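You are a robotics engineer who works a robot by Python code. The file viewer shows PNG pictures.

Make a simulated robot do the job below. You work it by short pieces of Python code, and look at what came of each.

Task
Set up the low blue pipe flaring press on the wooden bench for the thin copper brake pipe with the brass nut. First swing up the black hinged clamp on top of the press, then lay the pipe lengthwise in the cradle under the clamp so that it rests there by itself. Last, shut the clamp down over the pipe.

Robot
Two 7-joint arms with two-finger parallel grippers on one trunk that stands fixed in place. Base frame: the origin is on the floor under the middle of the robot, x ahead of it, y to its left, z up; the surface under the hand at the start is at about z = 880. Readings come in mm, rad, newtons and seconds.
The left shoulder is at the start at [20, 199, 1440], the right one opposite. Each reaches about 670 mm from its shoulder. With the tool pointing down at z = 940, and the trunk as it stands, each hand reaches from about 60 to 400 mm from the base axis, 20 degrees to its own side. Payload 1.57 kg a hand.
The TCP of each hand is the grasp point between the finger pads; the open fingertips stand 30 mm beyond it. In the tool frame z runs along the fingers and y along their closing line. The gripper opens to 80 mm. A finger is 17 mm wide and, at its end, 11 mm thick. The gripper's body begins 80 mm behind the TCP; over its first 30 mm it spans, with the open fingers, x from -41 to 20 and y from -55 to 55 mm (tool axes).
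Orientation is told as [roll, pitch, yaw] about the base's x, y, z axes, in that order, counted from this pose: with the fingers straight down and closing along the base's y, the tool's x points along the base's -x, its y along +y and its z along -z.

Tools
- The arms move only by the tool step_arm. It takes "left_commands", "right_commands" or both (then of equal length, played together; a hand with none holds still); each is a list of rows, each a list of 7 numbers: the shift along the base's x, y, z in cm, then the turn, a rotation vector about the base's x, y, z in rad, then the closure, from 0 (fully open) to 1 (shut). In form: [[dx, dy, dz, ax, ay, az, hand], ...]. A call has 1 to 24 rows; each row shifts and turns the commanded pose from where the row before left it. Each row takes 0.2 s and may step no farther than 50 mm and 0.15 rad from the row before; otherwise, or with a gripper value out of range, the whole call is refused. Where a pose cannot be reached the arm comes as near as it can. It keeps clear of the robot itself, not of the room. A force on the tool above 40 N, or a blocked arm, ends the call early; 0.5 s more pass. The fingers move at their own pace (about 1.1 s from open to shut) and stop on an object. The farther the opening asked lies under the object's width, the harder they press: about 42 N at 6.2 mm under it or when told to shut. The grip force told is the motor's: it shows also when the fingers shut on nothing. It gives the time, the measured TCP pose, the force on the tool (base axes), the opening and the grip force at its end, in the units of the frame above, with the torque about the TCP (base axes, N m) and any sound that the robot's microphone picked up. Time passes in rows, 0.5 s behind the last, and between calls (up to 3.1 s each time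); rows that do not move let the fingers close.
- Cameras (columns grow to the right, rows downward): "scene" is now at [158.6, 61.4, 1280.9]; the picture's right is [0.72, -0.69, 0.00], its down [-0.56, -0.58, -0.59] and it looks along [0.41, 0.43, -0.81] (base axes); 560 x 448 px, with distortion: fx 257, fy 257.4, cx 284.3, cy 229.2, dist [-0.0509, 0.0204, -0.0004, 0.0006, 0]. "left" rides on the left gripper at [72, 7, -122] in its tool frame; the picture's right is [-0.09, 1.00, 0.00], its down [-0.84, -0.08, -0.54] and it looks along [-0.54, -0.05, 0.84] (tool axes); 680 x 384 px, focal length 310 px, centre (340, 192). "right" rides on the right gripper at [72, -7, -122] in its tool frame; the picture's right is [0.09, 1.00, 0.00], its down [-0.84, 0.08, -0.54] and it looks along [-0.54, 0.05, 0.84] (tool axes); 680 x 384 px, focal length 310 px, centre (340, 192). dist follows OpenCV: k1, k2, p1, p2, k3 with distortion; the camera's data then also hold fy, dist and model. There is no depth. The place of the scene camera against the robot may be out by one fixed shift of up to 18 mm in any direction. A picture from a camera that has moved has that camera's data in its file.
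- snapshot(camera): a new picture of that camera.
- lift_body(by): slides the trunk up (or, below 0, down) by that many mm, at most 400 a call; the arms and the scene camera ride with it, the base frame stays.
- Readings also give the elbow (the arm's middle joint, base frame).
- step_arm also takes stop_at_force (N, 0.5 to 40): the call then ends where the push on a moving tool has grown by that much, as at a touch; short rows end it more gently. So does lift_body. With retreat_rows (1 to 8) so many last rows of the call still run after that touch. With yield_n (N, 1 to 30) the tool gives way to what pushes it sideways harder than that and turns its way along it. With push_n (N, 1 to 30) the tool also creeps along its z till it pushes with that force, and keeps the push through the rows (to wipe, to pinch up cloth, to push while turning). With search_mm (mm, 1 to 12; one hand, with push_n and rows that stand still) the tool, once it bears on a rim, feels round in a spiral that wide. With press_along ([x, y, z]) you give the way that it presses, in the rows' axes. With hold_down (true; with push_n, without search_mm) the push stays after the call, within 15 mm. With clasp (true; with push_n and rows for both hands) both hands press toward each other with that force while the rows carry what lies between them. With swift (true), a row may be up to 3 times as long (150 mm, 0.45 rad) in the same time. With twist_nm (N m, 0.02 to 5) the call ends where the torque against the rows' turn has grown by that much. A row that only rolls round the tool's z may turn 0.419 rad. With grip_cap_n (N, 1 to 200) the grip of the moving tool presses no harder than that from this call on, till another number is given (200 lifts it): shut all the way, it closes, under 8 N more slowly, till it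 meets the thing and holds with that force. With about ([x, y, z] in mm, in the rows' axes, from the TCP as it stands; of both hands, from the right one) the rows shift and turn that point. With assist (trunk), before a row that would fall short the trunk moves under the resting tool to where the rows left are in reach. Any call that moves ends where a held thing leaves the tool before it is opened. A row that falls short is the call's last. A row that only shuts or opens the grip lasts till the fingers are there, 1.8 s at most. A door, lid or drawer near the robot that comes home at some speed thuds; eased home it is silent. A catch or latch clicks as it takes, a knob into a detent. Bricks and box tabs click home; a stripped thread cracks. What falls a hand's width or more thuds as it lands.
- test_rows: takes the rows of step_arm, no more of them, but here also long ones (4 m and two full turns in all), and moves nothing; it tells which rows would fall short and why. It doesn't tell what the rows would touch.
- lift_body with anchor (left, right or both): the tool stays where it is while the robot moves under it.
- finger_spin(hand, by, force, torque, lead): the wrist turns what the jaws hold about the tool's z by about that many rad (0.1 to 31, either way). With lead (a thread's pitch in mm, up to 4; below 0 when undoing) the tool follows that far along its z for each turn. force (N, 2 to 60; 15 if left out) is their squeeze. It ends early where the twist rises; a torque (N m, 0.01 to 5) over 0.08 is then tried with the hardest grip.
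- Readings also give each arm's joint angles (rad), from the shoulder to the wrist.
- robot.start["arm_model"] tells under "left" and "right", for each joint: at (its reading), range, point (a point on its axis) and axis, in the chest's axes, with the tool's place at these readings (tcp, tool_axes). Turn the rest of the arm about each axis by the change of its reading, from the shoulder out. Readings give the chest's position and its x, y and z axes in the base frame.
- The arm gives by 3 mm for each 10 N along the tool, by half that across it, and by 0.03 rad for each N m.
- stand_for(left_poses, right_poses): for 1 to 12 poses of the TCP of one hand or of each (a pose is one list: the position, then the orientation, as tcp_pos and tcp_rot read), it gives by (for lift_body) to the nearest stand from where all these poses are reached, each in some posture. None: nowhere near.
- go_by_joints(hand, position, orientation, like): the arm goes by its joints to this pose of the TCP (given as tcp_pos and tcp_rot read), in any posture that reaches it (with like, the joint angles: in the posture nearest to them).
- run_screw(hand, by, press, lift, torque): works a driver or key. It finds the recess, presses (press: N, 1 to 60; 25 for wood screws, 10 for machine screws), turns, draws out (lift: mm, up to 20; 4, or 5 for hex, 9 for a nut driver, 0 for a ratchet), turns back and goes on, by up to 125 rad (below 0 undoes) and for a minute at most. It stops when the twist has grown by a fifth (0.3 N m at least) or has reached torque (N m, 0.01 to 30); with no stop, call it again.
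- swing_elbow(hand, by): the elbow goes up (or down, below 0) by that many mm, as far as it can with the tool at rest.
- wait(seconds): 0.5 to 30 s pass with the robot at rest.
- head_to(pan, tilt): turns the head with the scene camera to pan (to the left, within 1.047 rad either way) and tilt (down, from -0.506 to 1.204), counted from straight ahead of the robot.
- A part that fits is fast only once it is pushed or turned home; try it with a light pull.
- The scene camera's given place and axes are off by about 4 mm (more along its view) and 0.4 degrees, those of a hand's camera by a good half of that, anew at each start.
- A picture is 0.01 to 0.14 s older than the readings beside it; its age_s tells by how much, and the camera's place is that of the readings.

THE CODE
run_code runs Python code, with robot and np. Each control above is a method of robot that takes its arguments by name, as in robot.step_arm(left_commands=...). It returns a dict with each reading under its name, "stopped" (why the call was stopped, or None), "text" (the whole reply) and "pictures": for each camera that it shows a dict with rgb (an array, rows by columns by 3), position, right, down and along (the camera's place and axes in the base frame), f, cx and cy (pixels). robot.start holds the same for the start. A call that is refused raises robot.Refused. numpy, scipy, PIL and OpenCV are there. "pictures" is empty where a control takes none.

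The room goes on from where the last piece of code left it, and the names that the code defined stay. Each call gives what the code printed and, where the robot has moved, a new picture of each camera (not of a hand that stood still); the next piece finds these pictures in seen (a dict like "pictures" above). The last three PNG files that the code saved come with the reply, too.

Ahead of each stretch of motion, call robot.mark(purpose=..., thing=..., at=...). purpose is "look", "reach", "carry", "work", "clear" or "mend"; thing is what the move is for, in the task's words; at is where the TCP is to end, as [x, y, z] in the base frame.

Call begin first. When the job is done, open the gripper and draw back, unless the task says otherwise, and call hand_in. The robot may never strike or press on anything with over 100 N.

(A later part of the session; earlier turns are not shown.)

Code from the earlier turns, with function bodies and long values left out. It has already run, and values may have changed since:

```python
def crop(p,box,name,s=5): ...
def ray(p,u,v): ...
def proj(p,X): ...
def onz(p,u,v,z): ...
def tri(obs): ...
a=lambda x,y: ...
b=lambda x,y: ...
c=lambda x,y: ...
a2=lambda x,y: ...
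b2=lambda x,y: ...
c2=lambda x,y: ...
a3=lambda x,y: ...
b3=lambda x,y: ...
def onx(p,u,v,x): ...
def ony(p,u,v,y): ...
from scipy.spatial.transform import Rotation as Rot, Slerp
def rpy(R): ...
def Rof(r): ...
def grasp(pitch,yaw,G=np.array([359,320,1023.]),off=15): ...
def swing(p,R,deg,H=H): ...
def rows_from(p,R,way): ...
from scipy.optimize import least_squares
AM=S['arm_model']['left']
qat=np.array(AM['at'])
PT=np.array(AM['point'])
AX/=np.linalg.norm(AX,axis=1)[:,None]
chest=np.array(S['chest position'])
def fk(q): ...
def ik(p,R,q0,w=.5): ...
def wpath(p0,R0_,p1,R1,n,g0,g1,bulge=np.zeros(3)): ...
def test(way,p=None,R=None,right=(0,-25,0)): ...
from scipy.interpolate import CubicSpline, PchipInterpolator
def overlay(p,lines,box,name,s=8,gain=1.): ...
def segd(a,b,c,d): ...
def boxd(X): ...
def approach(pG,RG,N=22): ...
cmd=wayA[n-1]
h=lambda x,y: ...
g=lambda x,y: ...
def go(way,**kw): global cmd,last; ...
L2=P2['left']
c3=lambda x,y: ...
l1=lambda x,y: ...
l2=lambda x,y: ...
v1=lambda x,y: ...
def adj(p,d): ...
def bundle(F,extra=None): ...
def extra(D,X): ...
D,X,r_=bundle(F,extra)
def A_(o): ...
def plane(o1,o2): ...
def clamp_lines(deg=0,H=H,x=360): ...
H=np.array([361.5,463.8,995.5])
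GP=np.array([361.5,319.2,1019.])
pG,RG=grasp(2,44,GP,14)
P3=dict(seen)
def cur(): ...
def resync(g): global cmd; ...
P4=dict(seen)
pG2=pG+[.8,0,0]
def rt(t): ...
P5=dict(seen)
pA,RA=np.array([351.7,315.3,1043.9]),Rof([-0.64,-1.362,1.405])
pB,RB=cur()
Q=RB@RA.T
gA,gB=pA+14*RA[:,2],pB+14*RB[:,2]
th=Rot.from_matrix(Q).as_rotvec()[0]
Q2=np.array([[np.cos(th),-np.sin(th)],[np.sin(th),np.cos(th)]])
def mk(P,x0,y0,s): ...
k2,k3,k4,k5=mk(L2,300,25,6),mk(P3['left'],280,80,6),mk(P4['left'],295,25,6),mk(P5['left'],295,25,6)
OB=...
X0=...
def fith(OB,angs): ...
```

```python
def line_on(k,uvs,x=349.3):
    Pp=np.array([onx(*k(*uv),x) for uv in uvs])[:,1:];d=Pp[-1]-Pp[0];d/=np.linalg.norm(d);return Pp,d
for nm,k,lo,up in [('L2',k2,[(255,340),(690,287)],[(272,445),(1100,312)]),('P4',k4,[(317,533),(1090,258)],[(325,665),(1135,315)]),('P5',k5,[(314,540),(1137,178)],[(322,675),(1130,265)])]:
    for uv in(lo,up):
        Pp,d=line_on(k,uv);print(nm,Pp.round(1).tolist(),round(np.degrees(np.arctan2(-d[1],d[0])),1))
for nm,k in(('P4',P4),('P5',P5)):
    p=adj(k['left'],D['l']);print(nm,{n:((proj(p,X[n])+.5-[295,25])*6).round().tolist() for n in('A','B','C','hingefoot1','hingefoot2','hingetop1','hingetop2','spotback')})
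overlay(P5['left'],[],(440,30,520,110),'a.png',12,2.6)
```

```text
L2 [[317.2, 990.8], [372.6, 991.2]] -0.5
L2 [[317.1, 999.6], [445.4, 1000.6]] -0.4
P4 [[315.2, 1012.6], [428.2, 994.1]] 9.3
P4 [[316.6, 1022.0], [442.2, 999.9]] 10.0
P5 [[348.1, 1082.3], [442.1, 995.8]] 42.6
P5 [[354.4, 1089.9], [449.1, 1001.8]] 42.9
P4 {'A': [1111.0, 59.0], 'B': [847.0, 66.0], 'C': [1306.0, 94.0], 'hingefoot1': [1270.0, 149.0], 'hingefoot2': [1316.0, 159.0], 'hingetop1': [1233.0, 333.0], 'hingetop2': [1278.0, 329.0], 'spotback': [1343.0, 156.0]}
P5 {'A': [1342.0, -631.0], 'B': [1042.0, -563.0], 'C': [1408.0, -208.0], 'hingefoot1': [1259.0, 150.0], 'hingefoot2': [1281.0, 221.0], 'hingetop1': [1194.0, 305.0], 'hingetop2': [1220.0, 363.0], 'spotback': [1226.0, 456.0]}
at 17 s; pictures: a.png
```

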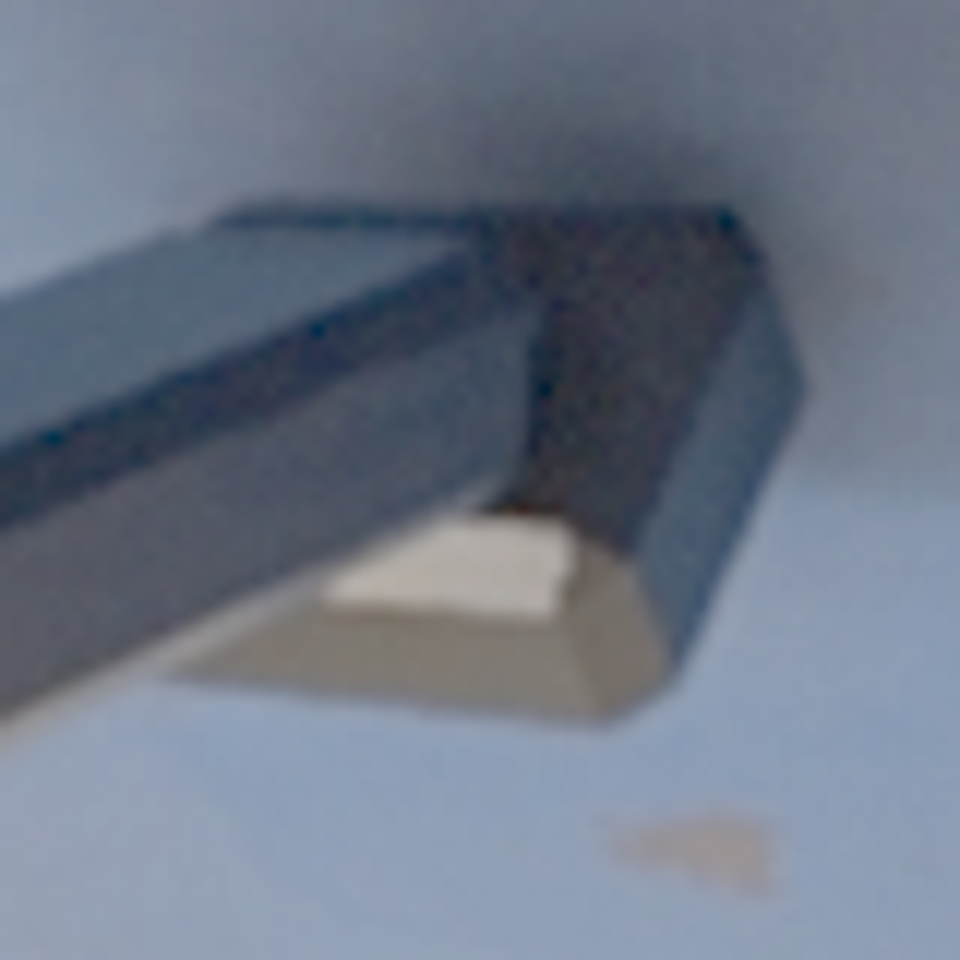

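```python
H=np.array([361.5,447,996.3])
resync(1)
pG3,RG3=swing(pB,RB,-43,H)
print(pG3,pG,np.degrees(Rot.from_matrix(RG3@RG.T).as_rotvec()))
gg=pG3+14*RG3[:,2]+[.5,.7,0]
RG3=Slerp([0,1],Rot.from_matrix([RG3,RG]))(.6).as_matrix();pG3=gg-14*RG3[:,2]
print(test([(*swing(pG3,RG3,t,H),1) for t in range(48,119,5)],cmd[0],cmd[1],None))
robot.mark(purpose='work',thing='black hinged clamp',at=[float(v) for v in swing(pG3,RG3,100,H)[0]])
go([(*swing(pG3,RG3,t,H),1) for t in range(48,89,5)],stop_at_force=20,grip_cap_n=28)
rt(88)
```

```text
[ 351.6  308.4 1021.9] [ 351.4  309.5 1019.5] [ 2.3 -0.5  0.7]
left hand would fall short: row 14, 15 (row 14: the arm is stretched; short by 5.0 mm and 0.035 rad; the last pose is in reach with the trunk moved by -100.0 mm; with assist the robot looks for a place from which the rows are in reach)
stopped: stopped in row 7 (left hand): the force on the tool changed by as much as was asked; the commanded pose now lies on the row's line, as far along as the tool got | aim [ 352.   468.1 1135. ] [-0.797, -0.026, 1.549]
time: 20.6
left_tcp_pos: [351.4, 425.0, 1137.0]
left_tcp_rot: [-0.783, -0.317, 1.528]
left_wrist_force: [3.8, 3.4, -12.1]
left_ft_torque: [-0.07, 0.06, 0.01]
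left_grip_width: 11.5
left_gripper_force: 25.8
left_joint angles: [-0.531, 1.094, 0.182, 1.925, 0.45, -0.689, 1.963]
left_elbow: [-13.5, 414.1, 1336.3]
left joints allow a turn about the tool's z of: [5.76, -4.189]
chest position: [0.1, -0.3, 1439.8]
stopped in row 7 (left hand): the force on the tool changed by as much as was asked; the commanded pose now lies on the row's line, as far along as the tool got
radial -11.5 tangential(opening +) 5.1 x 3.8 moment about hinge (closing +) -0.28 turn [-70.4   1.   -0.3]
at 21 s; pictures: scene, left
```

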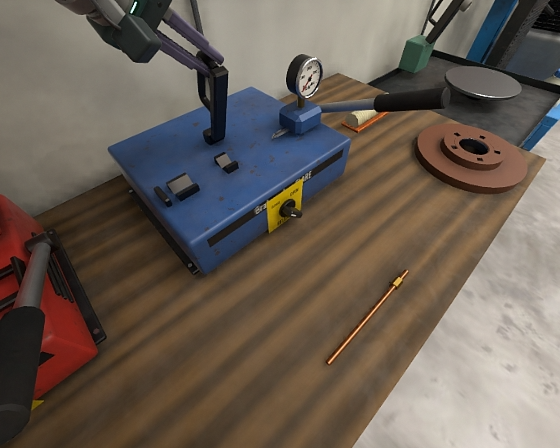

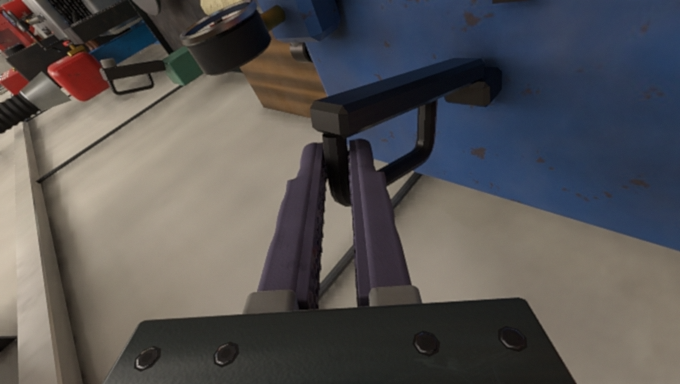

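```python
P6=dict(seen)
pC,RC=cur();gC=pC+14*RC[:,2]
print(gC,[round(np.linalg.norm((v-H)[1:]),1) for v in(GP,gA,gB,gC,gg)])
print([round(np.degrees(np.arctan2((v-H)[2],-(v-H)[1])),1) for v in(GP,gA,gB,gC,gg)])
overlay(P6['left'],[],(295,25,525,215),'a.png',6,2.3)
overlay(P6['scene'],[],(175,40,265,160),'b.png',8,2.0)
```

```text
[ 361.4  427.7 1127.6] [np.float64(129.8), np.float64(130.4), np.float64(131.3), np.float64(132.7), np.float64(130.6)]
[np.float64(10.1), np.float64(20.3), np.float64(54.3), np.float64(81.6), np.float64(11.3)]
at 21 s; pictures: a.png, b.png
```

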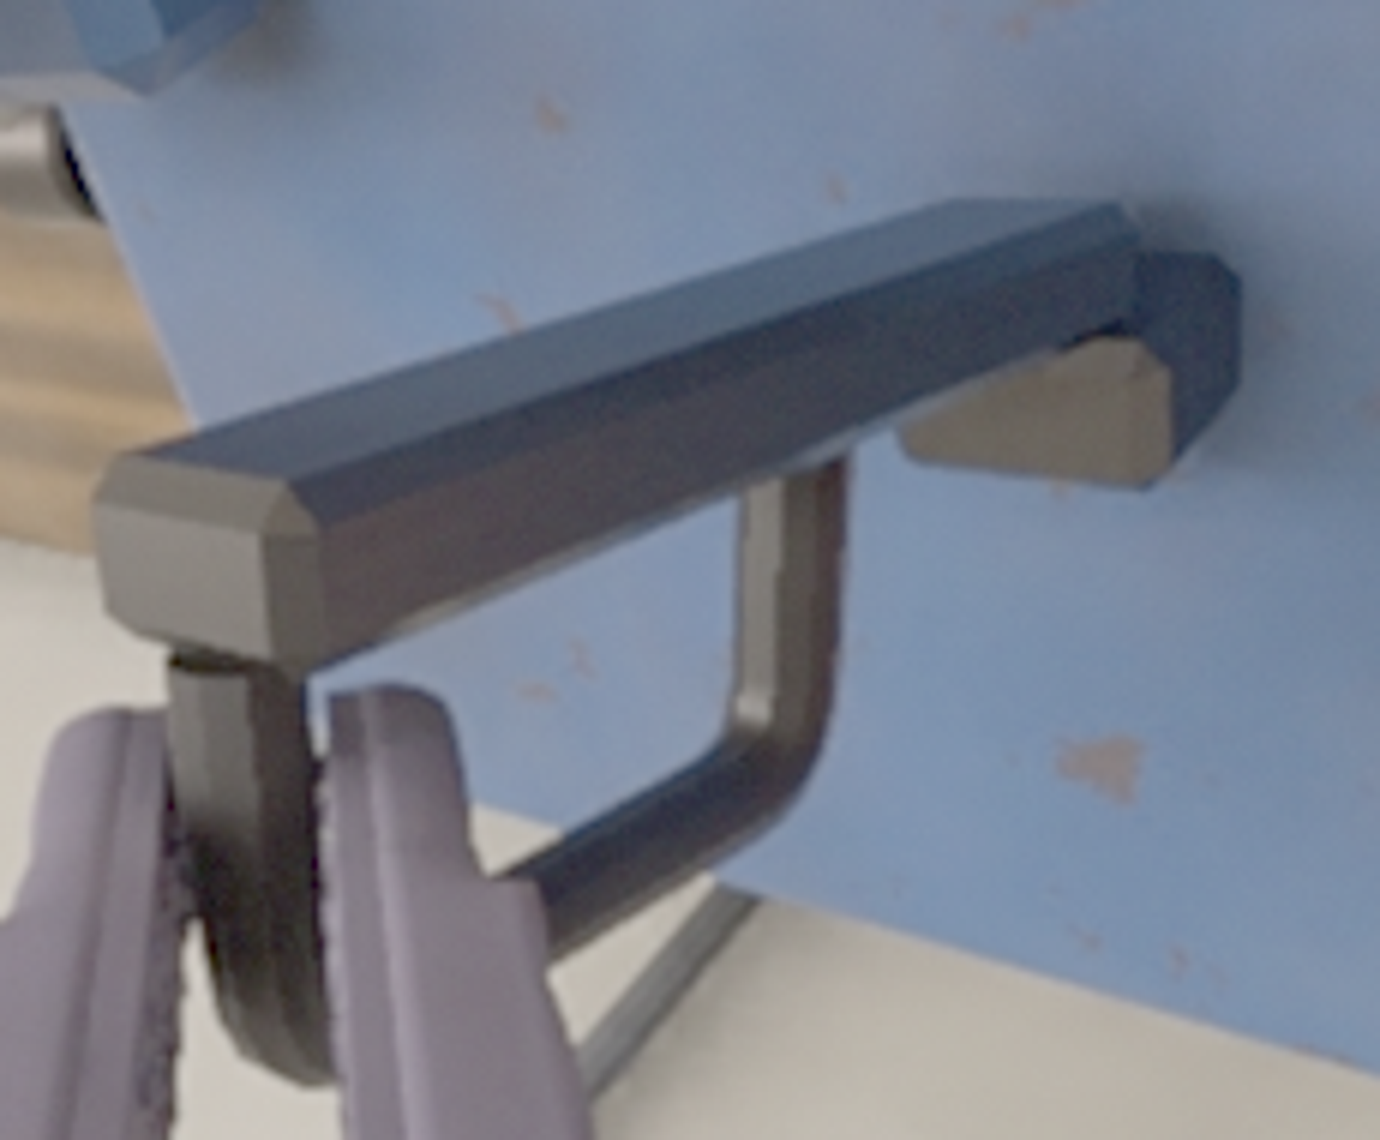

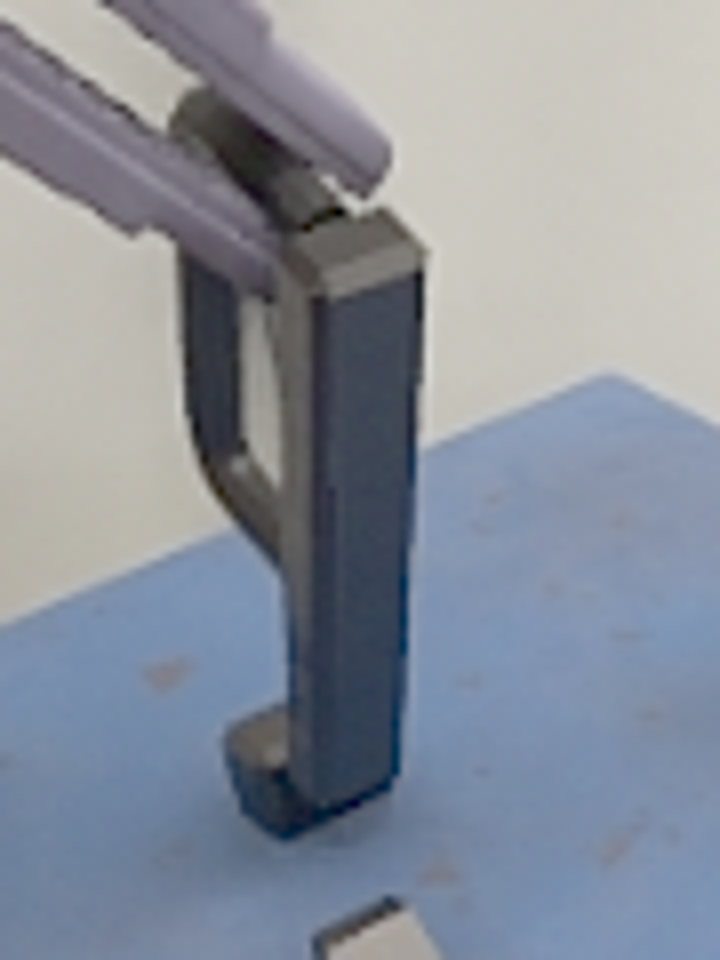

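```python
H=np.array([361.5,446.8,997.5])
resync(1)
pG4,RG4=swing(pC+[.3,.1,-.6],RC,-71.5,H)
print(pG4,np.degrees(Rot.from_matrix(RG4@RG.T).as_rotvec()))
print(test([(*swing(pG4,RG4,t,H),1) for t in range(76,119,4)],cmd[0],cmd[1],None))
go([(*swing(pG4,RG4,t,H),1) for t in range(76,101,4)],stop_at_force=20)
pc,Rc=cur();gD=pc+14*Rc[:,2];ang=np.degrees(np.arctan2((gD-H)[2],-(gD-H)[1]))-9.8
print(ang,np.linalg.norm((gD-H)[1:]));rt(ang)
```

```text
[ 351.7  308.2 1021. ] [1.1 0.9 0.3]
left hand would fall short: row 10, 11 (row 10: the arm is stretched; short by 4.0 mm and 0.017 rad; the last pose is in reach with the trunk moved by -100.0 mm; with assist the robot looks for a place from which the rows are in reach)
stopped: stopped in row 4 (left hand): the force on the tool changed by as much as was asked; the commanded pose now lies on the row's line, as far along as the tool got | aim [ 351.7  494.  1129.9] [-0.804, 0.18, 1.529]
time: 23.1
left_tcp_pos: [352.0, 451.0, 1140.2]
left_tcp_rot: [-0.786, -0.115, 1.513]
left_wrist_force: [4.1, 3.3, -12.4]
left_ft_torque: [0.1, 0.04, 0.06]
left_grip_width: 11.5
left_gripper_force: 26.0
left_joint angles: [-0.562, 1.119, 0.318, 1.716, 1.077, -0.565, 1.501]
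left_elbow: [-10.1, 415.5, 1343.5]
left joints allow a turn about the tool's z of: [5.236, -4.014]
chest position: [0.2, -0.4, 1440.0]
stopped in row 4 (left hand): the force on the tool changed by as much as was asked; the commanded pose now lies on the row's line, as far along as the tool got
82.25219263327593 132.95708951874215
radial -12.3 tangential(opening +) 3.7 x 4.1 moment about hinge (closing +) -0.42 turn [-82.    1.9  -0.9]
at 23 s; pictures: scene, left
```

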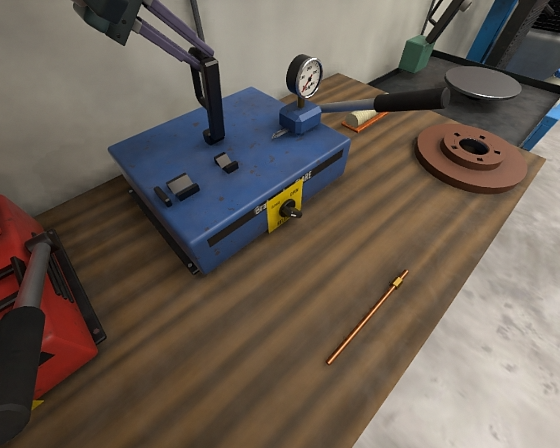

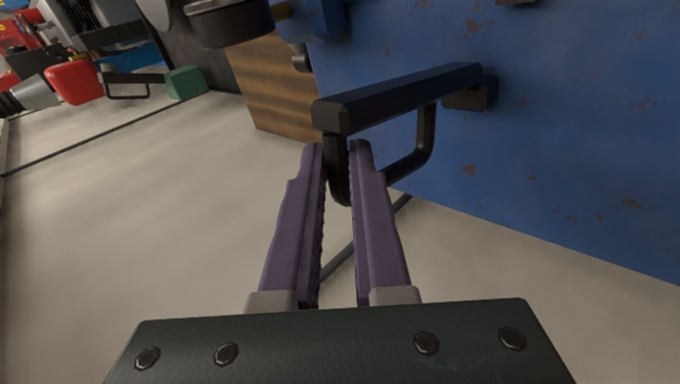

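```python
resync(1)
pD,RD=cur()
pG5,RG5=swing(pD,RD,-82.3,H)
go([(*swing(pG5,RG5,t,H),1) for t in (85,88,91,94,97,100)],stop_at_force=24,yield_n=5)
def state():
    pc,Rc=cur();gD=pc+14*Rc[:,2];ang=np.degrees(np.arctan2((gD-H)[2],-(gD-H)[1]))-9.8
    print('angle',round(ang,1),'radius',round(np.linalg.norm((gD-H)[1:]),1),gD);rt(ang);return ang
ang=state()
```

```text
stopped: stopped in row 5 (left hand): the force on the tool changed by as much as was asked; the commanded pose now lies on the row's line, as far along as the tool got | aim [ 352.   494.2 1132.2] [-0.804, 0.193, 1.512]
time: 24.9
left_tcp_pos: [351.6, 466.1, 1137.9]
left_tcp_rot: [-0.795, 0.034, 1.469]
left_wrist_force: [5.9, -2.7, -11.3]
left_ft_torque: [0.33, 0.09, -0.32]
left_grip_width: 11.5
left_gripper_force: 21.3
left_joint angles: [-0.483, 1.147, 0.3, 1.491, 1.627, -0.611, 1.026]
left_elbow: [-3.9, 419.2, 1347.4]
left joints allow a turn about the tool's z of: [4.014, -2.618]
chest position: [0.4, -0.8, 1440.0]
stopped in row 5 (left hand): the force on the tool changed by as much as was asked; the commanded pose now lies on the row's line, as far along as the tool got
angle 88.0 radius 131.8 [ 361.5  464.8 1128.1]
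radial -11.6 tangential(opening +) -1.2 x 5.9 moment about hinge (closing +) 0.49 turn [-90.5   3.9  -3.1]
at 25 s; pictures: scene, left
```

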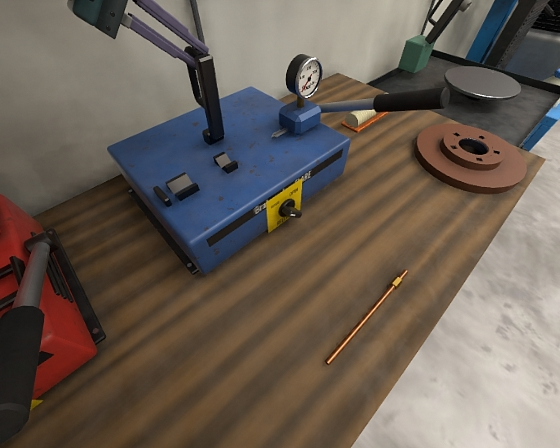

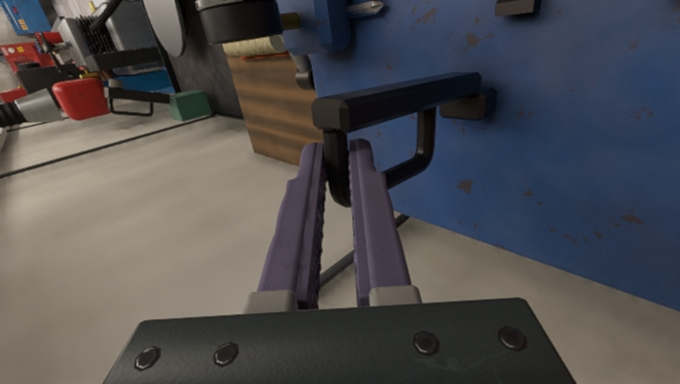

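```python
P7=dict(seen)
def clamp_lines(deg=0,H=H,x=361.3):
    Q=Rot.from_euler('x',-deg,degrees=True).as_matrix()
    hd=[[x,319,1002],[x,319,1031],[x,322,1038],[x,330,1041],[x,388,1041],[x,396,1038],[x,399,1031],[x,399,1002]]
    side=[[x-12,445,1000],[x-12,317,1000],[x-12,317,991],[x-12,445,991],[x-12,445,1000]]
    low=[[x-9.5,445,988.5],[x-9.5,317,988.5],[x+9.5,317,988.5],[x+9.5,445,988.5],[x-9.5,445,988.5]]
    return [[H+Q@(np.array(v)-H) for v in l] for l in (hd,side,low)]+[[X['C'],X['A'],X['B']]]
overlay(adj(P7['left'],D['l']),clamp_lines(87,H),(295,0,545,215),'a.png',5,2.3)
overlay(adj(P7['scene'],D['s']),clamp_lines(87,H),(165,30,265,180),'b.png',7,2.0)
k7=mk(P7['left'],295,0,5)
```

```text
at 25 s; pictures: a.png, b.png
```

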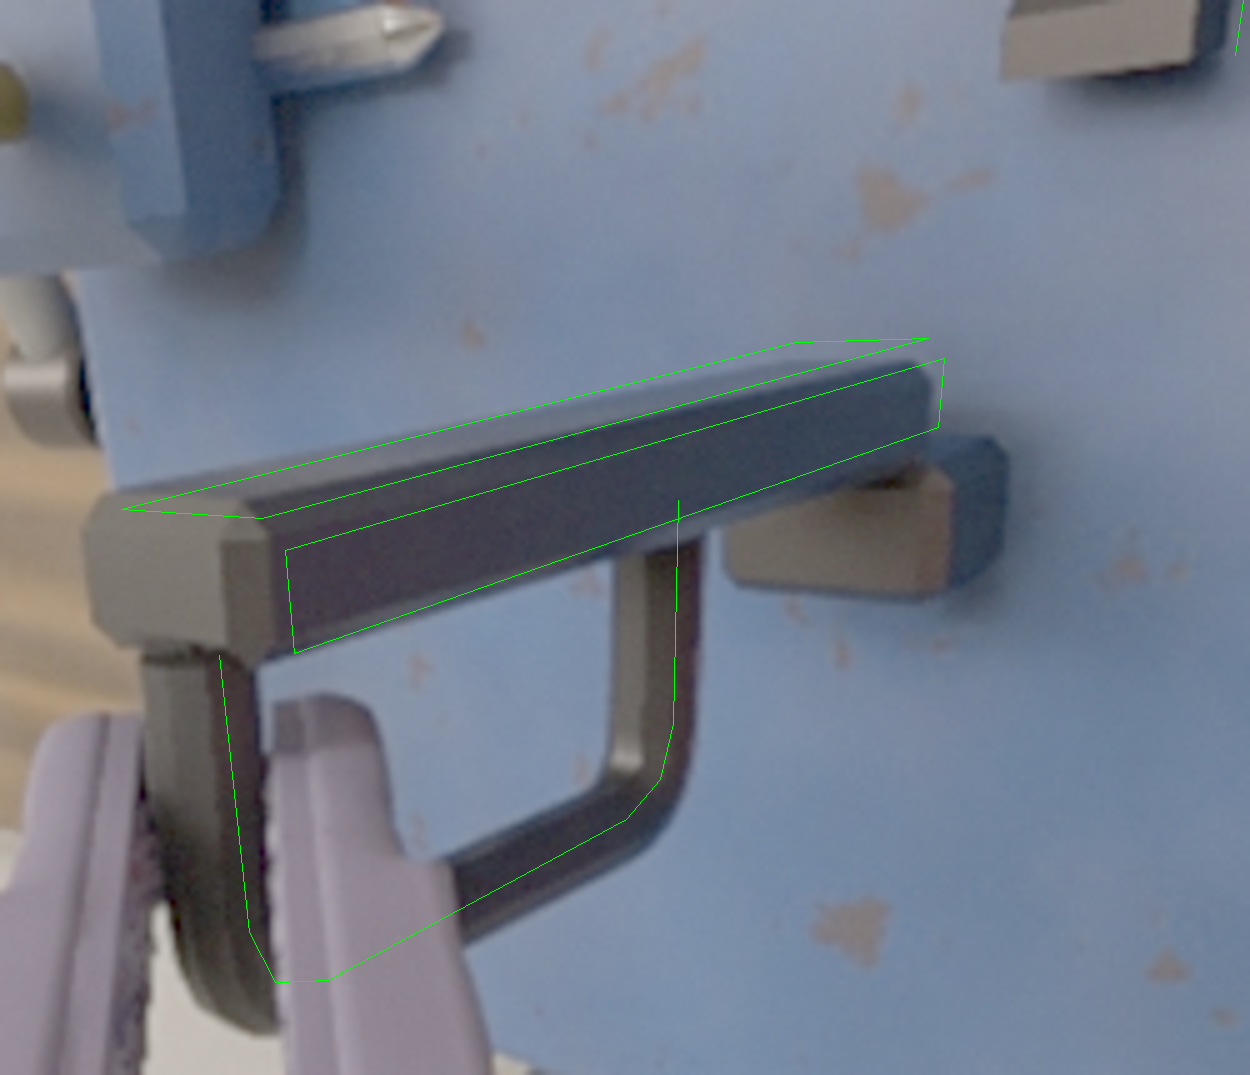

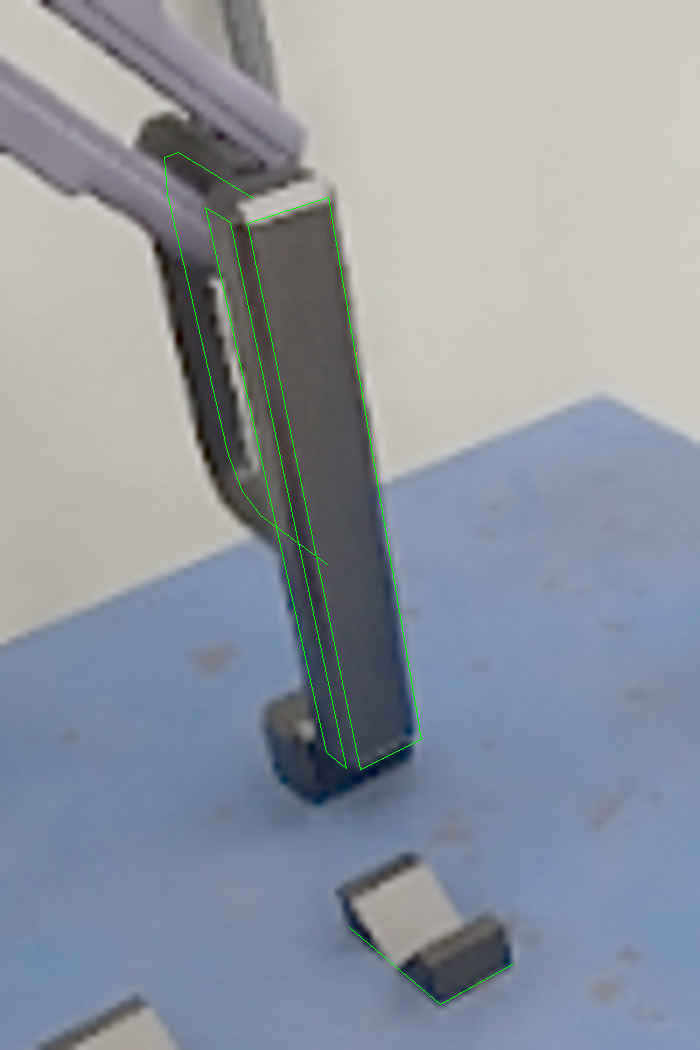

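```python
resync(1)
pO,RO=cur()
zO=RO[:,2]
def spline_way(ts,Pk,Ra,Rb,rk,N,gfun):
    cs=PchipInterpolator(ts,np.array(Pk,float));cr=PchipInterpolator(ts,rk);sl=Slerp([0,1],Rot.from_matrix([Ra,Rb]))
    return [(cs(t),sl(float(np.clip(cr(t),0,1))).as_matrix(),gfun(t)) for t in np.linspace(0,1,N+1)[1:]]
RP=Rof([0,-.01,.004])
back=cmd[0]-38*zO
rel=[(cmd[0],cmd[1],.55),(cmd[0]-8*zO,cmd[1],.55),(cmd[0]-22*zO,cmd[1],.55),(back,cmd[1],.55)]
wayP=spline_way([0,.2,.5,.8,1],[back,[308,415,1160],[312,260,1085],[319,105,1005],[320,68,958]],cmd[1],RP,[0,.2,.6,.95,1],18,lambda t:.55)
rows=rows_from(back,cmd[1],wayP);print(max(np.linalg.norm(r[3:6]) for r in rows),max(np.linalg.norm(r[:3]) for r in rows))
print(test(rel+wayP+[([320,68,911],RP,.55)],cmd[0],cmd[1],None))
robot.mark(purpose='clear',thing='black hinged clamp',at=[float(v) for v in back])
go(rel);
```

```text
0.13042571365504682 3.642703495403773
every row is in reach
stopped: None | aim [ 322.5  470.3 1167.5] [-0.799, 0.044, 1.478]
time: 26.9
left_tcp_pos: [325.1, 471.9, 1167.8]
left_tcp_rot: [-0.801, 0.046, 1.483]
left_wrist_force: [-0.2, 0.3, -0.7]
left_ft_torque: [-0.03, -0.01, 0.05]
left_grip_width: 35.6
left_gripper_force: 0.2
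left_joint angles: [-0.735, 1.079, 0.63, 1.627, 1.606, -0.705, 1.059]
left_elbow: [-31.1, 417.1, 1349.8]
left joints allow a turn about the tool's z of: [4.014, -1.92]
chest position: [0.3, -0.1, 1440.2]
at 27 s; pictures: scene, left
```

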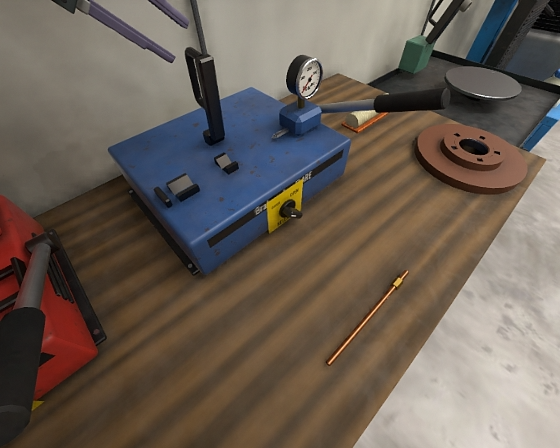

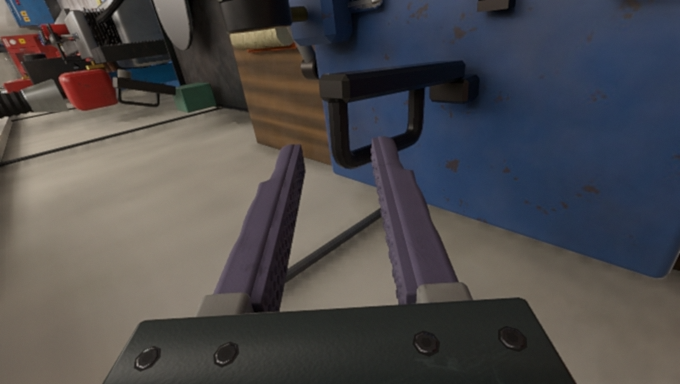

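```python
P8=dict(seen);p8,R8=cur()
cmd=(p8.copy(),R8,.55)
wayP=spline_way([0,.2,.5,.8,1],[p8,[310,415,1160],[313,260,1085],[319,105,1005],[320,68,955]],R8,RP,[0,.2,.6,.95,1],18,lambda t:.55+.1*min(1,t*2))
robot.mark(purpose='reach',thing='copper brake pipe',at=[320,68,911])
go(wayP);
```

```text
stopped: None | aim [320.  68. 955.] [-0.0, -0.01, 0.004]
time: 29.2
left_tcp_pos: [312.3, 296.3, 1102.3]
left_tcp_rot: [-0.406, -0.14, 0.736]
left_wrist_force: [-0.2, 0.1, 0.4]
left_ft_torque: [0.01, -0.02, -0.05]
left_grip_width: 29.7
left_gripper_force: 0.0
left_joint angles: [-1.107, 1.911, 0.314, 1.981, 1.091, -0.36, 1.679]
left_elbow: [108.8, 422.9, 1456.5]
left hand out of reach, approached as far as the arm can: row 8 (row 8: the arm would meet the robot's body; short by 8.0 mm and 0.035 rad)
left joints allow a turn about the tool's z of: [0.0, -1.396]
chest position: [0.3, -0.1, 1440.0]
at 29 s; pictures: scene, left
```

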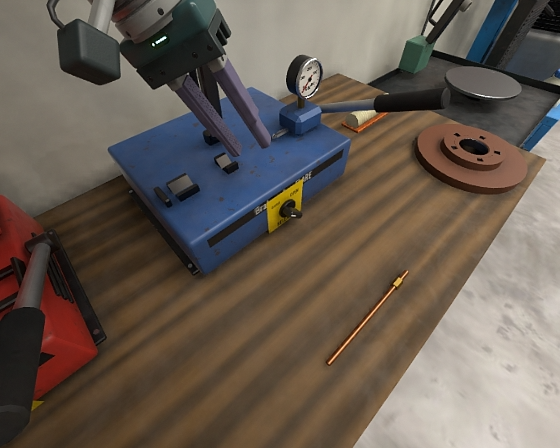

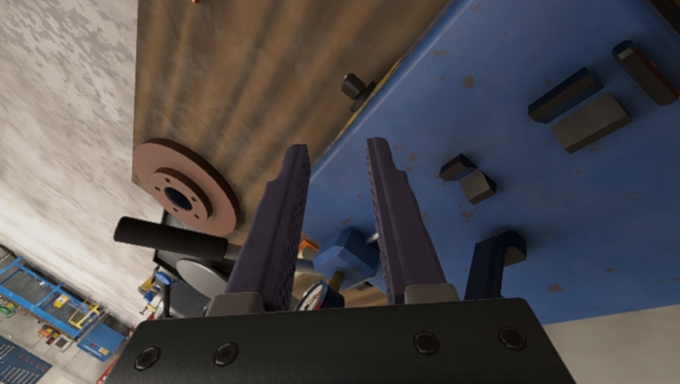

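```python
P9=dict(seen);p9,R9=cur();cmd=(p9.copy(),R9,.63)
wayP=spline_way([0,.6,1],[p9,[319,115,1012],[320,68,955]],R9,RP,[0,.85,1],11,lambda t:.65)
print(test(wayP+[([320,68,911],RP,.65)],p9,R9,None))
q9=np.array(last['left_joint angles'])
for seed in ([.6,.1,-.6,.9,.3,-1.1,.2],[.3,0,-.3,.9,0,-1.2,0],[.8,.2,-1.2,.9,.7,-1,.6]):
    qg,e=ik(np.array([320,68,955.]),RP,np.array(seed));print(np.round(qg,2).tolist(),round(e,1),fk(qg)[2][3])
    for s in np.linspace(0,1,7):
        p_,R_,pts=fk(q9+(qg-q9)*s);print('   ',p_,'cam',p_+R_@np.array([72,7,-122]))
```

```text
left hand would fall short: row 1, 2, 3, 4, 5, 6, 7, 8, 9, 10, 11, 12 (row 1: the arm would meet the robot's body; short by 39.0 mm and 0.14 rad; another posture of the arm reaches the last pose; with assist the robot looks for a place from which the rows are in reach)
[0.41, -0.03, -0.63, 1.03, 0.21, -1.38, 0.56] 0.0 [ 134.5  175.3 1230.1]
    [ 311.8  295.8 1103.4] cam [ 211.1  278.2 1201.7]
    [ 303.2  423.9 1096.2] cam [ 202.5  367.3 1178.4]
    [ 256.5  478.4 1047.7] cam [ 170.3  401.5 1129.9]
    [224.4 444.  972.7] cam [ 151.6  368.9 1068.6]
    [232.8 338.6 913.8] cam [ 165.2  284.6 1026.1]
    [272.8 200.7 905.5] cam [ 203.4  177.9 1027.1]
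    [320.  68. 955.] cam [ 246.8   74.7 1076.3]
[0.32, -0.21, -0.28, 1.03, -0.1, -1.39, 0.35] 0.0 [ 118.3  142.8 1228.1]
    [ 311.8  295.8 1103.4] cam [ 211.1  278.2 1201.7]
    [ 315.9  428.3 1106.5] cam [ 208.8  372.9 1181.2]
    [ 272.7  497.4 1065.7] cam [ 177.5  417.9 1134.5]
    [235.3 477.1 988.9] cam [ 154.5  393.6 1070.2]
    [237.7 374.6 920. ] cam [ 164.1  308.8 1021.8]
    [275.6 224.1 903.2] cam [ 202.4  192.5 1020.5]
    [320.  68. 955.] cam [ 246.8   74.7 1076.3]
[0.66, 0.15, -1.23, 1.03, 0.7, -1.23, 0.87] 0.0 [ 174.   211.  1255.9]
    [ 311.8  295.8 1103.4] cam [ 211.1  278.2 1201.7]
    [ 286.1  416.3 1084. ] cam [ 194.6  358.9 1175.8]
    [ 234.7  446.  1025.2] cam [ 162.2  375.3 1124.6]
    [209.7 385.8 952.9] cam [ 150.3  326.6 1067.2]
    [224.6 273.1 908.8] cam [ 167.6  239.2 1034.2]
    [264.8 156.4 911.3] cam [ 203.1  147.8 1038.6]
    [320.  68. 955.] cam [ 246.8   74.7 1076.3]
at 29 s; pictures: scene
```

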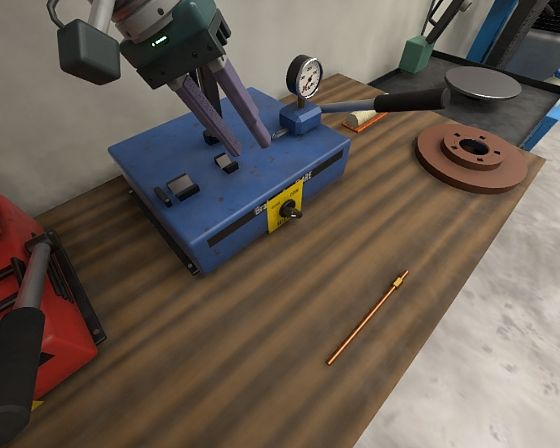

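```python
robot.mark(purpose='reach',thing='copper brake pipe',at=[320,68,911])
last=robot.swing_elbow(hand='left',by=-150)
print('\n'.join(l for l in last['text'].split('\n') if not l.startswith('right')))
p9,R9=cur();cmd=(p9.copy(),R9,.63)
wayP=spline_way([0,.6,1],[p9,[319,115,1012],[320,68,955]],R9,RP,[0,.85,1],11,lambda t:.63)
t_=test(wayP+[([320,68,911],RP,.63)],p9,R9,None);print(t_)
if t_.startswith('every'): go(wayP)
```

```text
time: 29.7
left_tcp_pos: [312.2, 296.8, 1102.4]
left_tcp_rot: [-0.408, -0.14, 0.738]
left_wrist_force: [0.6, -0.3, -0.1]
left_ft_torque: [0.03, -0.03, 0.01]
left_grip_width: 29.7
left_gripper_force: 0.0
left_joint angles: [-1.145, 1.873, 0.38, 1.979, 1.119, -0.394, 1.621]
left_elbow: [102.2, 422.9, 1452.1]
left hand out of reach, approached as far as the arm can: row 1
trunk travel left (down, up): [-815.0, 425.0]
chest position: [0.3, -0.1, 1440.0]
chest axes: [[1.0, 0.0, -0.0001], [0.0, 1.0, 0.0], [0.0001, 0.0, 1.0]]
head pan, tilt: [0.808, 0.937]
left hand would fall short: row 1, 2, 3, 4, 5, 6, 7, 8, 9, 10, 11, 12 (row 1: the arm would meet the robot's body; short by 30.0 mm and 0.122 rad; another posture of the arm reaches the last pose; with assist the robot looks for a place from which the rows are in reach)
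at 30 s; pictures: scene
```

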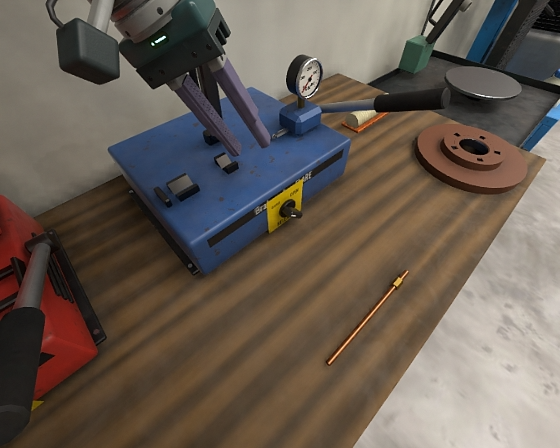

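```python
q9=np.array(last['left_joint angles'])
def fkf(q):
    R=np.eye(3);t=np.zeros(3);pts=[]
    for i in range(7):
        pts.append(R@PT[i]+t+chest);k=AX[i];th=q[i]-qat[i]
        K=np.array([[0,-k[2],k[1]],[k[2],0,-k[0]],[-k[1],k[0],0]]);Ri=np.eye(3)+np.sin(th)*K+(1-np.cos(th))*K@K
        t=R@(PT[i]-Ri@PT[i])+t;R=R@Ri
    return R@np.array(AM['tcp'])+t+chest,R@np.array(AM['tool_axes']).T,np.array(pts)
BOX=[([201,258,880],[548,591,1000]),([345,430,980],[378,505,1140]),([465,350,980],[545,425,1130]),([540,140,950],[580,450,1130]),([10,150,880],[60,500,1120]),([-500,635,0],[1000,900,2000])]
TP=np.array([[0,25,30],[0,-25,30],[20,55,-80],[20,-55,-80],[-41,55,-80],[-41,-55,-80],[90,30,-110],[90,-20,-110]],float)
def clear(p,R):
    Xs=p+TP@R.T
    return min(np.linalg.norm(np.maximum(np.maximum(np.array(lo)-Xs,Xs-np.array(hi)),0),axis=1).min() for lo,hi in BOX)
goal=np.array([319,90,1000.])
def cost(qg,show=False):
    Pp=[];cl=1e9;rot=0;Rp=None
    for s in np.linspace(0,1,9):
        p_,R_,pts=fkf(q9+(qg-q9)*s);Pp.append(p_);c_=clear(p_,R_);cl=min(cl,c_)
        if Rp is not None: rot+=np.arccos(np.clip((np.trace(R_@Rp.T)-1)/2,-1,1))
        Rp=R_
        if show: print(p_,np.round(rpy(R_),2).tolist(),round(c_),'elbow',pts[3],'wrist',pts[5])
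    rot+=np.arccos(np.clip((np.trace(R_@RP.T)-1)/2,-1,1))
    ln=np.linalg.norm(np.diff(Pp,axis=0),axis=1).sum()+1.03*np.linalg.norm(Pp[-1]-goal)
    hd=np.linalg.norm(pts[5]-[130,40,1300])
    return ln+100*rot+5*max(0,55-cl)+3*max(0,220-hd)
from scipy.optimize import minimize
bd=[(-.3,1.5),(.2,1.15),(-2,1),(.8,2.3),(-1.5,2),(-1.8,-.3),(-1,2.6)]
res=minimize(cost,[0,1.1,-.6,2.,.9,-1.2,.9],bounds=bd,method='SLSQP',options=dict(maxiter=200))
qg=res.x;print(np.round(qg,2).tolist(),res.fun,np.linalg.norm(p9-goal));cost(qg,True)
```

```text
[-0.3, 1.15, -0.2, 2.24, 0.85, -0.94, 1.2] 428.16211398003827 230.86411587771715
[ 312.7  296.3 1104. ] [-0.41, -0.14, 0.74] 67 elbow [ 103.6  424.3 1451.6] wrist [ 236.7  340.  1294.8]
[ 303.7  313.2 1107.6] [-0.38, -0.17, 0.74] 71 elbow [  82.9  431.  1448.5] wrist [ 225.7  348.5 1299.4]
[ 294.5  322.5 1109. ] [-0.37, -0.2, 0.74] 73 elbow [  63.6  435.6 1440.9] wrist [ 215.2  352.6 1301.1]
[ 286.3  324.3 1108.6] [-0.36, -0.21, 0.73] 73 elbow [  46.3  437.8 1429.4] wrist [ 206.1  352.4 1300.6]
[ 280.2  318.7 1107.1] [-0.37, -0.22, 0.71] 71 elbow [  32.   437.8 1414.4] wrist [ 199.   347.8 1298.6]
[ 276.7  306.5 1105.5] [-0.38, -0.22, 0.69] 69 elbow [  21.2  435.5 1396.7] wrist [ 194.4  339.2 1296. ]
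[ 276.3  288.1 1105. ] [-0.4, -0.23, 0.65] 69 elbow [  14.5  430.9 1376.9] wrist [ 192.4  326.8 1293.6]
[ 278.7  264.6 1106.5] [-0.43, -0.23, 0.6] 70 elbow [  12.2  424.  1356.1] wrist [ 192.9  311.2 1292.4]
[ 283.6  236.8 1111.2] [-0.46, -0.25, 0.54] 75 elbow [  14.5  415.  1335.1] wrist [ 195.4  292.8 1293.4]
at 30 s; pictures: none, as the robot has not moved
```

```python
for j1,j4 in((0,2.15),(.1,2.1),(-.1,2.15)):
    bd=[(j1,1.5),(.2,1.05),(-2,1),(.8,j4),(-1.5,2),(-1.8,-.3),(-1,2.6)]
    res=minimize(cost,[j1,1.,-.6,2.,.9,-1.2,.9],bounds=bd,method='SLSQP',options=dict(maxiter=200))
    print(np.round(res.x,3).tolist(),res.fun);cost(res.x,True)
    if j1==0: qg=res.x
```

```text
[0.0, 1.05, -0.456, 2.15, 0.856, -1.035, 1.095] 464.14393084285723
[ 312.7  296.3 1104. ] [-0.41, -0.14, 0.74] 67 elbow [ 103.6  424.3 1451.6] wrist [ 236.7  340.  1294.8]
[ 304.3  323.3 1107.9] [-0.37, -0.19, 0.75] 72 elbow [  79.6  431.9 1448.6] wrist [ 225.5  353.7 1300.2]
[ 294.5  338.4 1108. ] [-0.34, -0.22, 0.75] 72 elbow [  57.9  436.5 1439. ] wrist [ 214.8  360.7 1301. ]
[ 286.   341.5 1104.6] [-0.33, -0.23, 0.75] 69 elbow [  40.1  438.1 1423.6] wrist [ 206.5  361.  1297.9]
[ 280.8  333.  1099.2] [-0.33, -0.23, 0.72] 64 elbow [  27.6  436.5 1403.6] wrist [ 201.8  354.5 1292.6]
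[ 280.   314.1 1094. ] [-0.34, -0.22, 0.68] 58 elbow [  21.3  431.9 1380.6] wrist [ 201.5  341.7 1286.8]
[ 283.7  286.2 1091.1] [-0.37, -0.22, 0.61] 55 elbow [  21.9  424.3 1356.4] wrist [ 205.5  323.  1282.4]
[ 291.3  251.3 1092.4] [-0.4, -0.23, 0.53] 56 elbow [  29.5  413.8 1332.8] wrist [ 212.9  299.2 1281.3]
[ 301.2  211.6 1099.4] [-0.42, -0.25, 0.42] 71 elbow [  43.7  400.6 1311.5] wrist [ 222.5  271.1 1284.8]
[0.1, 1.05, -0.525, 2.1, 0.931, -1.038, 1.047] 475.65017568231855
[ 312.7  296.3 1104. ] [-0.41, -0.14, 0.74] 67 elbow [ 103.6  424.3 1451.6] wrist [ 236.7  340.  1294.8]
[ 305.7  325.9 1108.9] [-0.37, -0.19, 0.76] 73 elbow [  79.4  432.  1449.2] wrist [ 226.4  355.3 1301.1]
[ 296.8  342.6 1109.4] [-0.34, -0.22, 0.76] 74 elbow [  57.6  436.6 1439.6] wrist [ 216.6  363.7 1302.3]
[ 289.   346.1 1105.9] [-0.33, -0.23, 0.76] 70 elbow [  40.3  438.1 1423.8] wrist [ 209.3  364.9 1299.2]
[ 284.5  337.  1100.1] [-0.33, -0.22, 0.73] 64 elbow [  28.9  436.4 1403.3] wrist [ 206.   358.8 1293.6]
[ 284.8  316.5 1094.4] [-0.35, -0.21, 0.69] 58 elbow [  24.5  431.7 1379.9] wrist [ 207.5  345.8 1287.4]
[ 289.7  286.4 1091.3] [-0.37, -0.2, 0.61] 55 elbow [  27.6  423.9 1355.7] wrist [ 213.7  326.4 1282.9]
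[ 298.3  249.1 1093. ] [-0.4, -0.2, 0.51] 56 elbow [  38.3  413.2 1332.7] wrist [ 223.7  301.5 1282.1]
[ 308.7  207.1 1100.6] [-0.43, -0.23, 0.39] 74 elbow [  55.8  399.8 1313. ] wrist [ 235.7  271.9 1286.5]
[-0.1, 1.05, -0.368, 2.15, 0.869, -0.989, 1.075] 456.206155224299
[ 312.7  296.3 1104. ] [-0.41, -0.14, 0.74] 67 elbow [ 103.6  424.3 1451.6] wrist [ 236.7  340.  1294.8]
[ 304.5  321.3 1107.6] [-0.38, -0.19, 0.75] 71 elbow [  79.9  431.9 1448.1] wrist [ 225.4  353.2 1299.6]
[ 295.   335.6 1107.7] [-0.35, -0.22, 0.75] 72 elbow [  58.2  436.5 1438.5] wrist [ 214.6  360.2 1300.1]
[ 286.6  338.8 1104.6] [-0.34, -0.23, 0.74] 69 elbow [  40.   438.1 1423.5] wrist [ 205.8  361.  1297.1]
[ 281.   331.3 1099.6] [-0.35, -0.23, 0.72] 64 elbow [  26.4  436.6 1404.2] wrist [ 200.3  355.7 1291.9]
[ 279.4  314.1 1094.5] [-0.36, -0.22, 0.68] 59 elbow [  18.4  432.2 1381.9] wrist [ 198.7  344.4 1286. ]
[ 282.   288.2 1091.3] [-0.39, -0.22, 0.62] 55 elbow [  16.5  424.8 1357.9] wrist [ 201.1  327.6 1281. ]
[ 288.4  255.3 1091.8] [-0.42, -0.23, 0.55] 55 elbow [  21.1  414.6 1333.9] wrist [ 207.   305.9 1278.7]
[ 297.3  217.1 1097.5] [-0.46, -0.25, 0.45] 67 elbow [  31.8  401.6 1311.5] wrist [ 215.4  280.2 1280.3]
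at 30 s; pictures: none, as the robot has not moved
```

```python
qg=np.array([0.1,1.05,-0.525,2.1,0.931,-1.038,1.047])
p_,R_,_=fkf(qg)
robot.mark(purpose='reach',thing='copper brake pipe',at=[320,68,911])
last=robot.go_by_joints(hand='left',position=[float(v) for v in p_],orientation=[float(v) for v in rpy(R_)],like=[float(v) for v in qg])
print('\n'.join(l for l in last['text'].split('\n') if not l.startswith('right')))
p9,R9=cur();cmd=(p9.copy(),R9,.63)
wayP=spline_way([0,.6,1],[p9,[319,98,1015],[320,68,955]],R9,RP,[0,.8,1],8,lambda t:.63)
t_=test(wayP+[([320,68,911],RP,.63)],p9,R9,None);print(t_)
if t_.startswith('every'): go(wayP)
```

```text
time: 32.5
left_tcp_pos: [308.4, 207.9, 1101.7]
left_tcp_rot: [-0.427, -0.229, 0.385]
left_wrist_force: [-0.3, -0.1, -0.3]
left_ft_torque: [0.01, 0.0, -0.02]
left_grip_width: 29.7
left_gripper_force: 0.0
left_joint angles: [0.093, 1.042, -0.506, 2.105, 0.93, -1.058, 1.04]
left_elbow: [56.2, 396.6, 1309.5]
trunk travel left (down, up): [-815.0, 425.0]
chest position: [0.3, -0.1, 1439.4]
chest axes: [[1.0, 0.0, 0.0], [0.0, 1.0, 0.0], [0.0, 0.0, 1.0]]
head pan, tilt: [0.808, 0.937]
every row is in reach
stopped: None | aim [320.  68. 955.] [-0.0, -0.01, 0.004]
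time: 34.4
left_tcp_pos: [318.6, 66.9, 953.6]
left_tcp_rot: [-0.004, -0.011, 0.004]
left_wrist_force: [-0.5, 0.0, 0.6]
left_ft_torque: [0.02, 0.01, 0.01]
left_grip_width: 29.7
left_gripper_force: 0.1
left_joint angles: [0.569, 0.117, -1.051, 1.035, 0.56, -1.288, 0.791]
left_elbow: [160.1, 202.8, 1244.4]
left joints allow a turn about the tool's z of: [4.014, -2.618]
chest position: [0.3, -0.1, 1439.4]
at 34 s; pictures: scene, left
```

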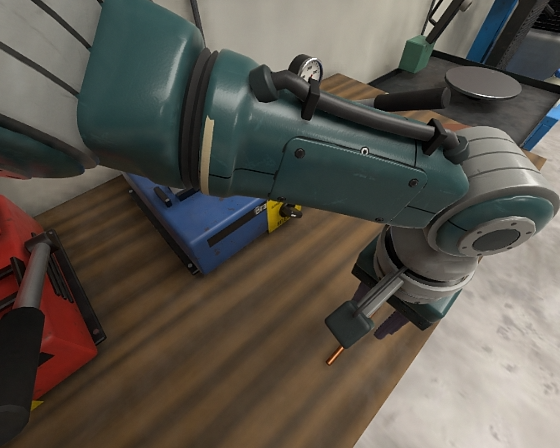

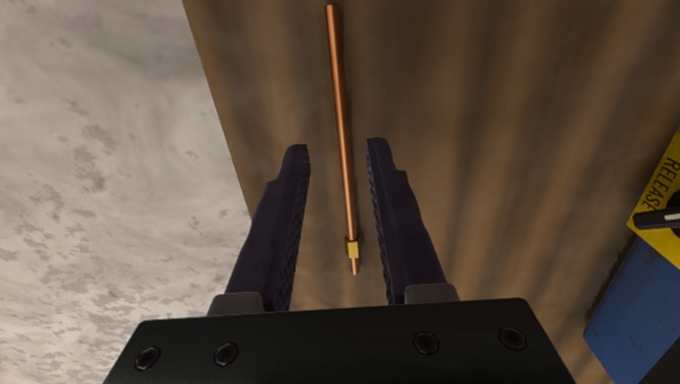

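```python
P10=dict(seen);L10=P10['left'];L10['cam']='l';L9=P9['left'];L9['cam']='l';L8=P8['left'];L8['cam']='l'
overlay(adj(L10,D['l']),[[X['tail'],X['tip']]],(290,0,400,290),'a.png',4,1.3)
cr=[[X['V1a'],X['V1b']],[X['V1c'],X['V1d']],[X['B'],X['A'],X['C'],X['D']]]
overlay(adj(L9,D['l']),cr,(430,25,680,215),'b.png',5,2)
overlay(adj(L8,D['l']),clamp_lines(87,H),(295,0,545,215),'c.png',5,2.3)
```

```text
at 34 s; pictures: a.png, b.png, c.png
```

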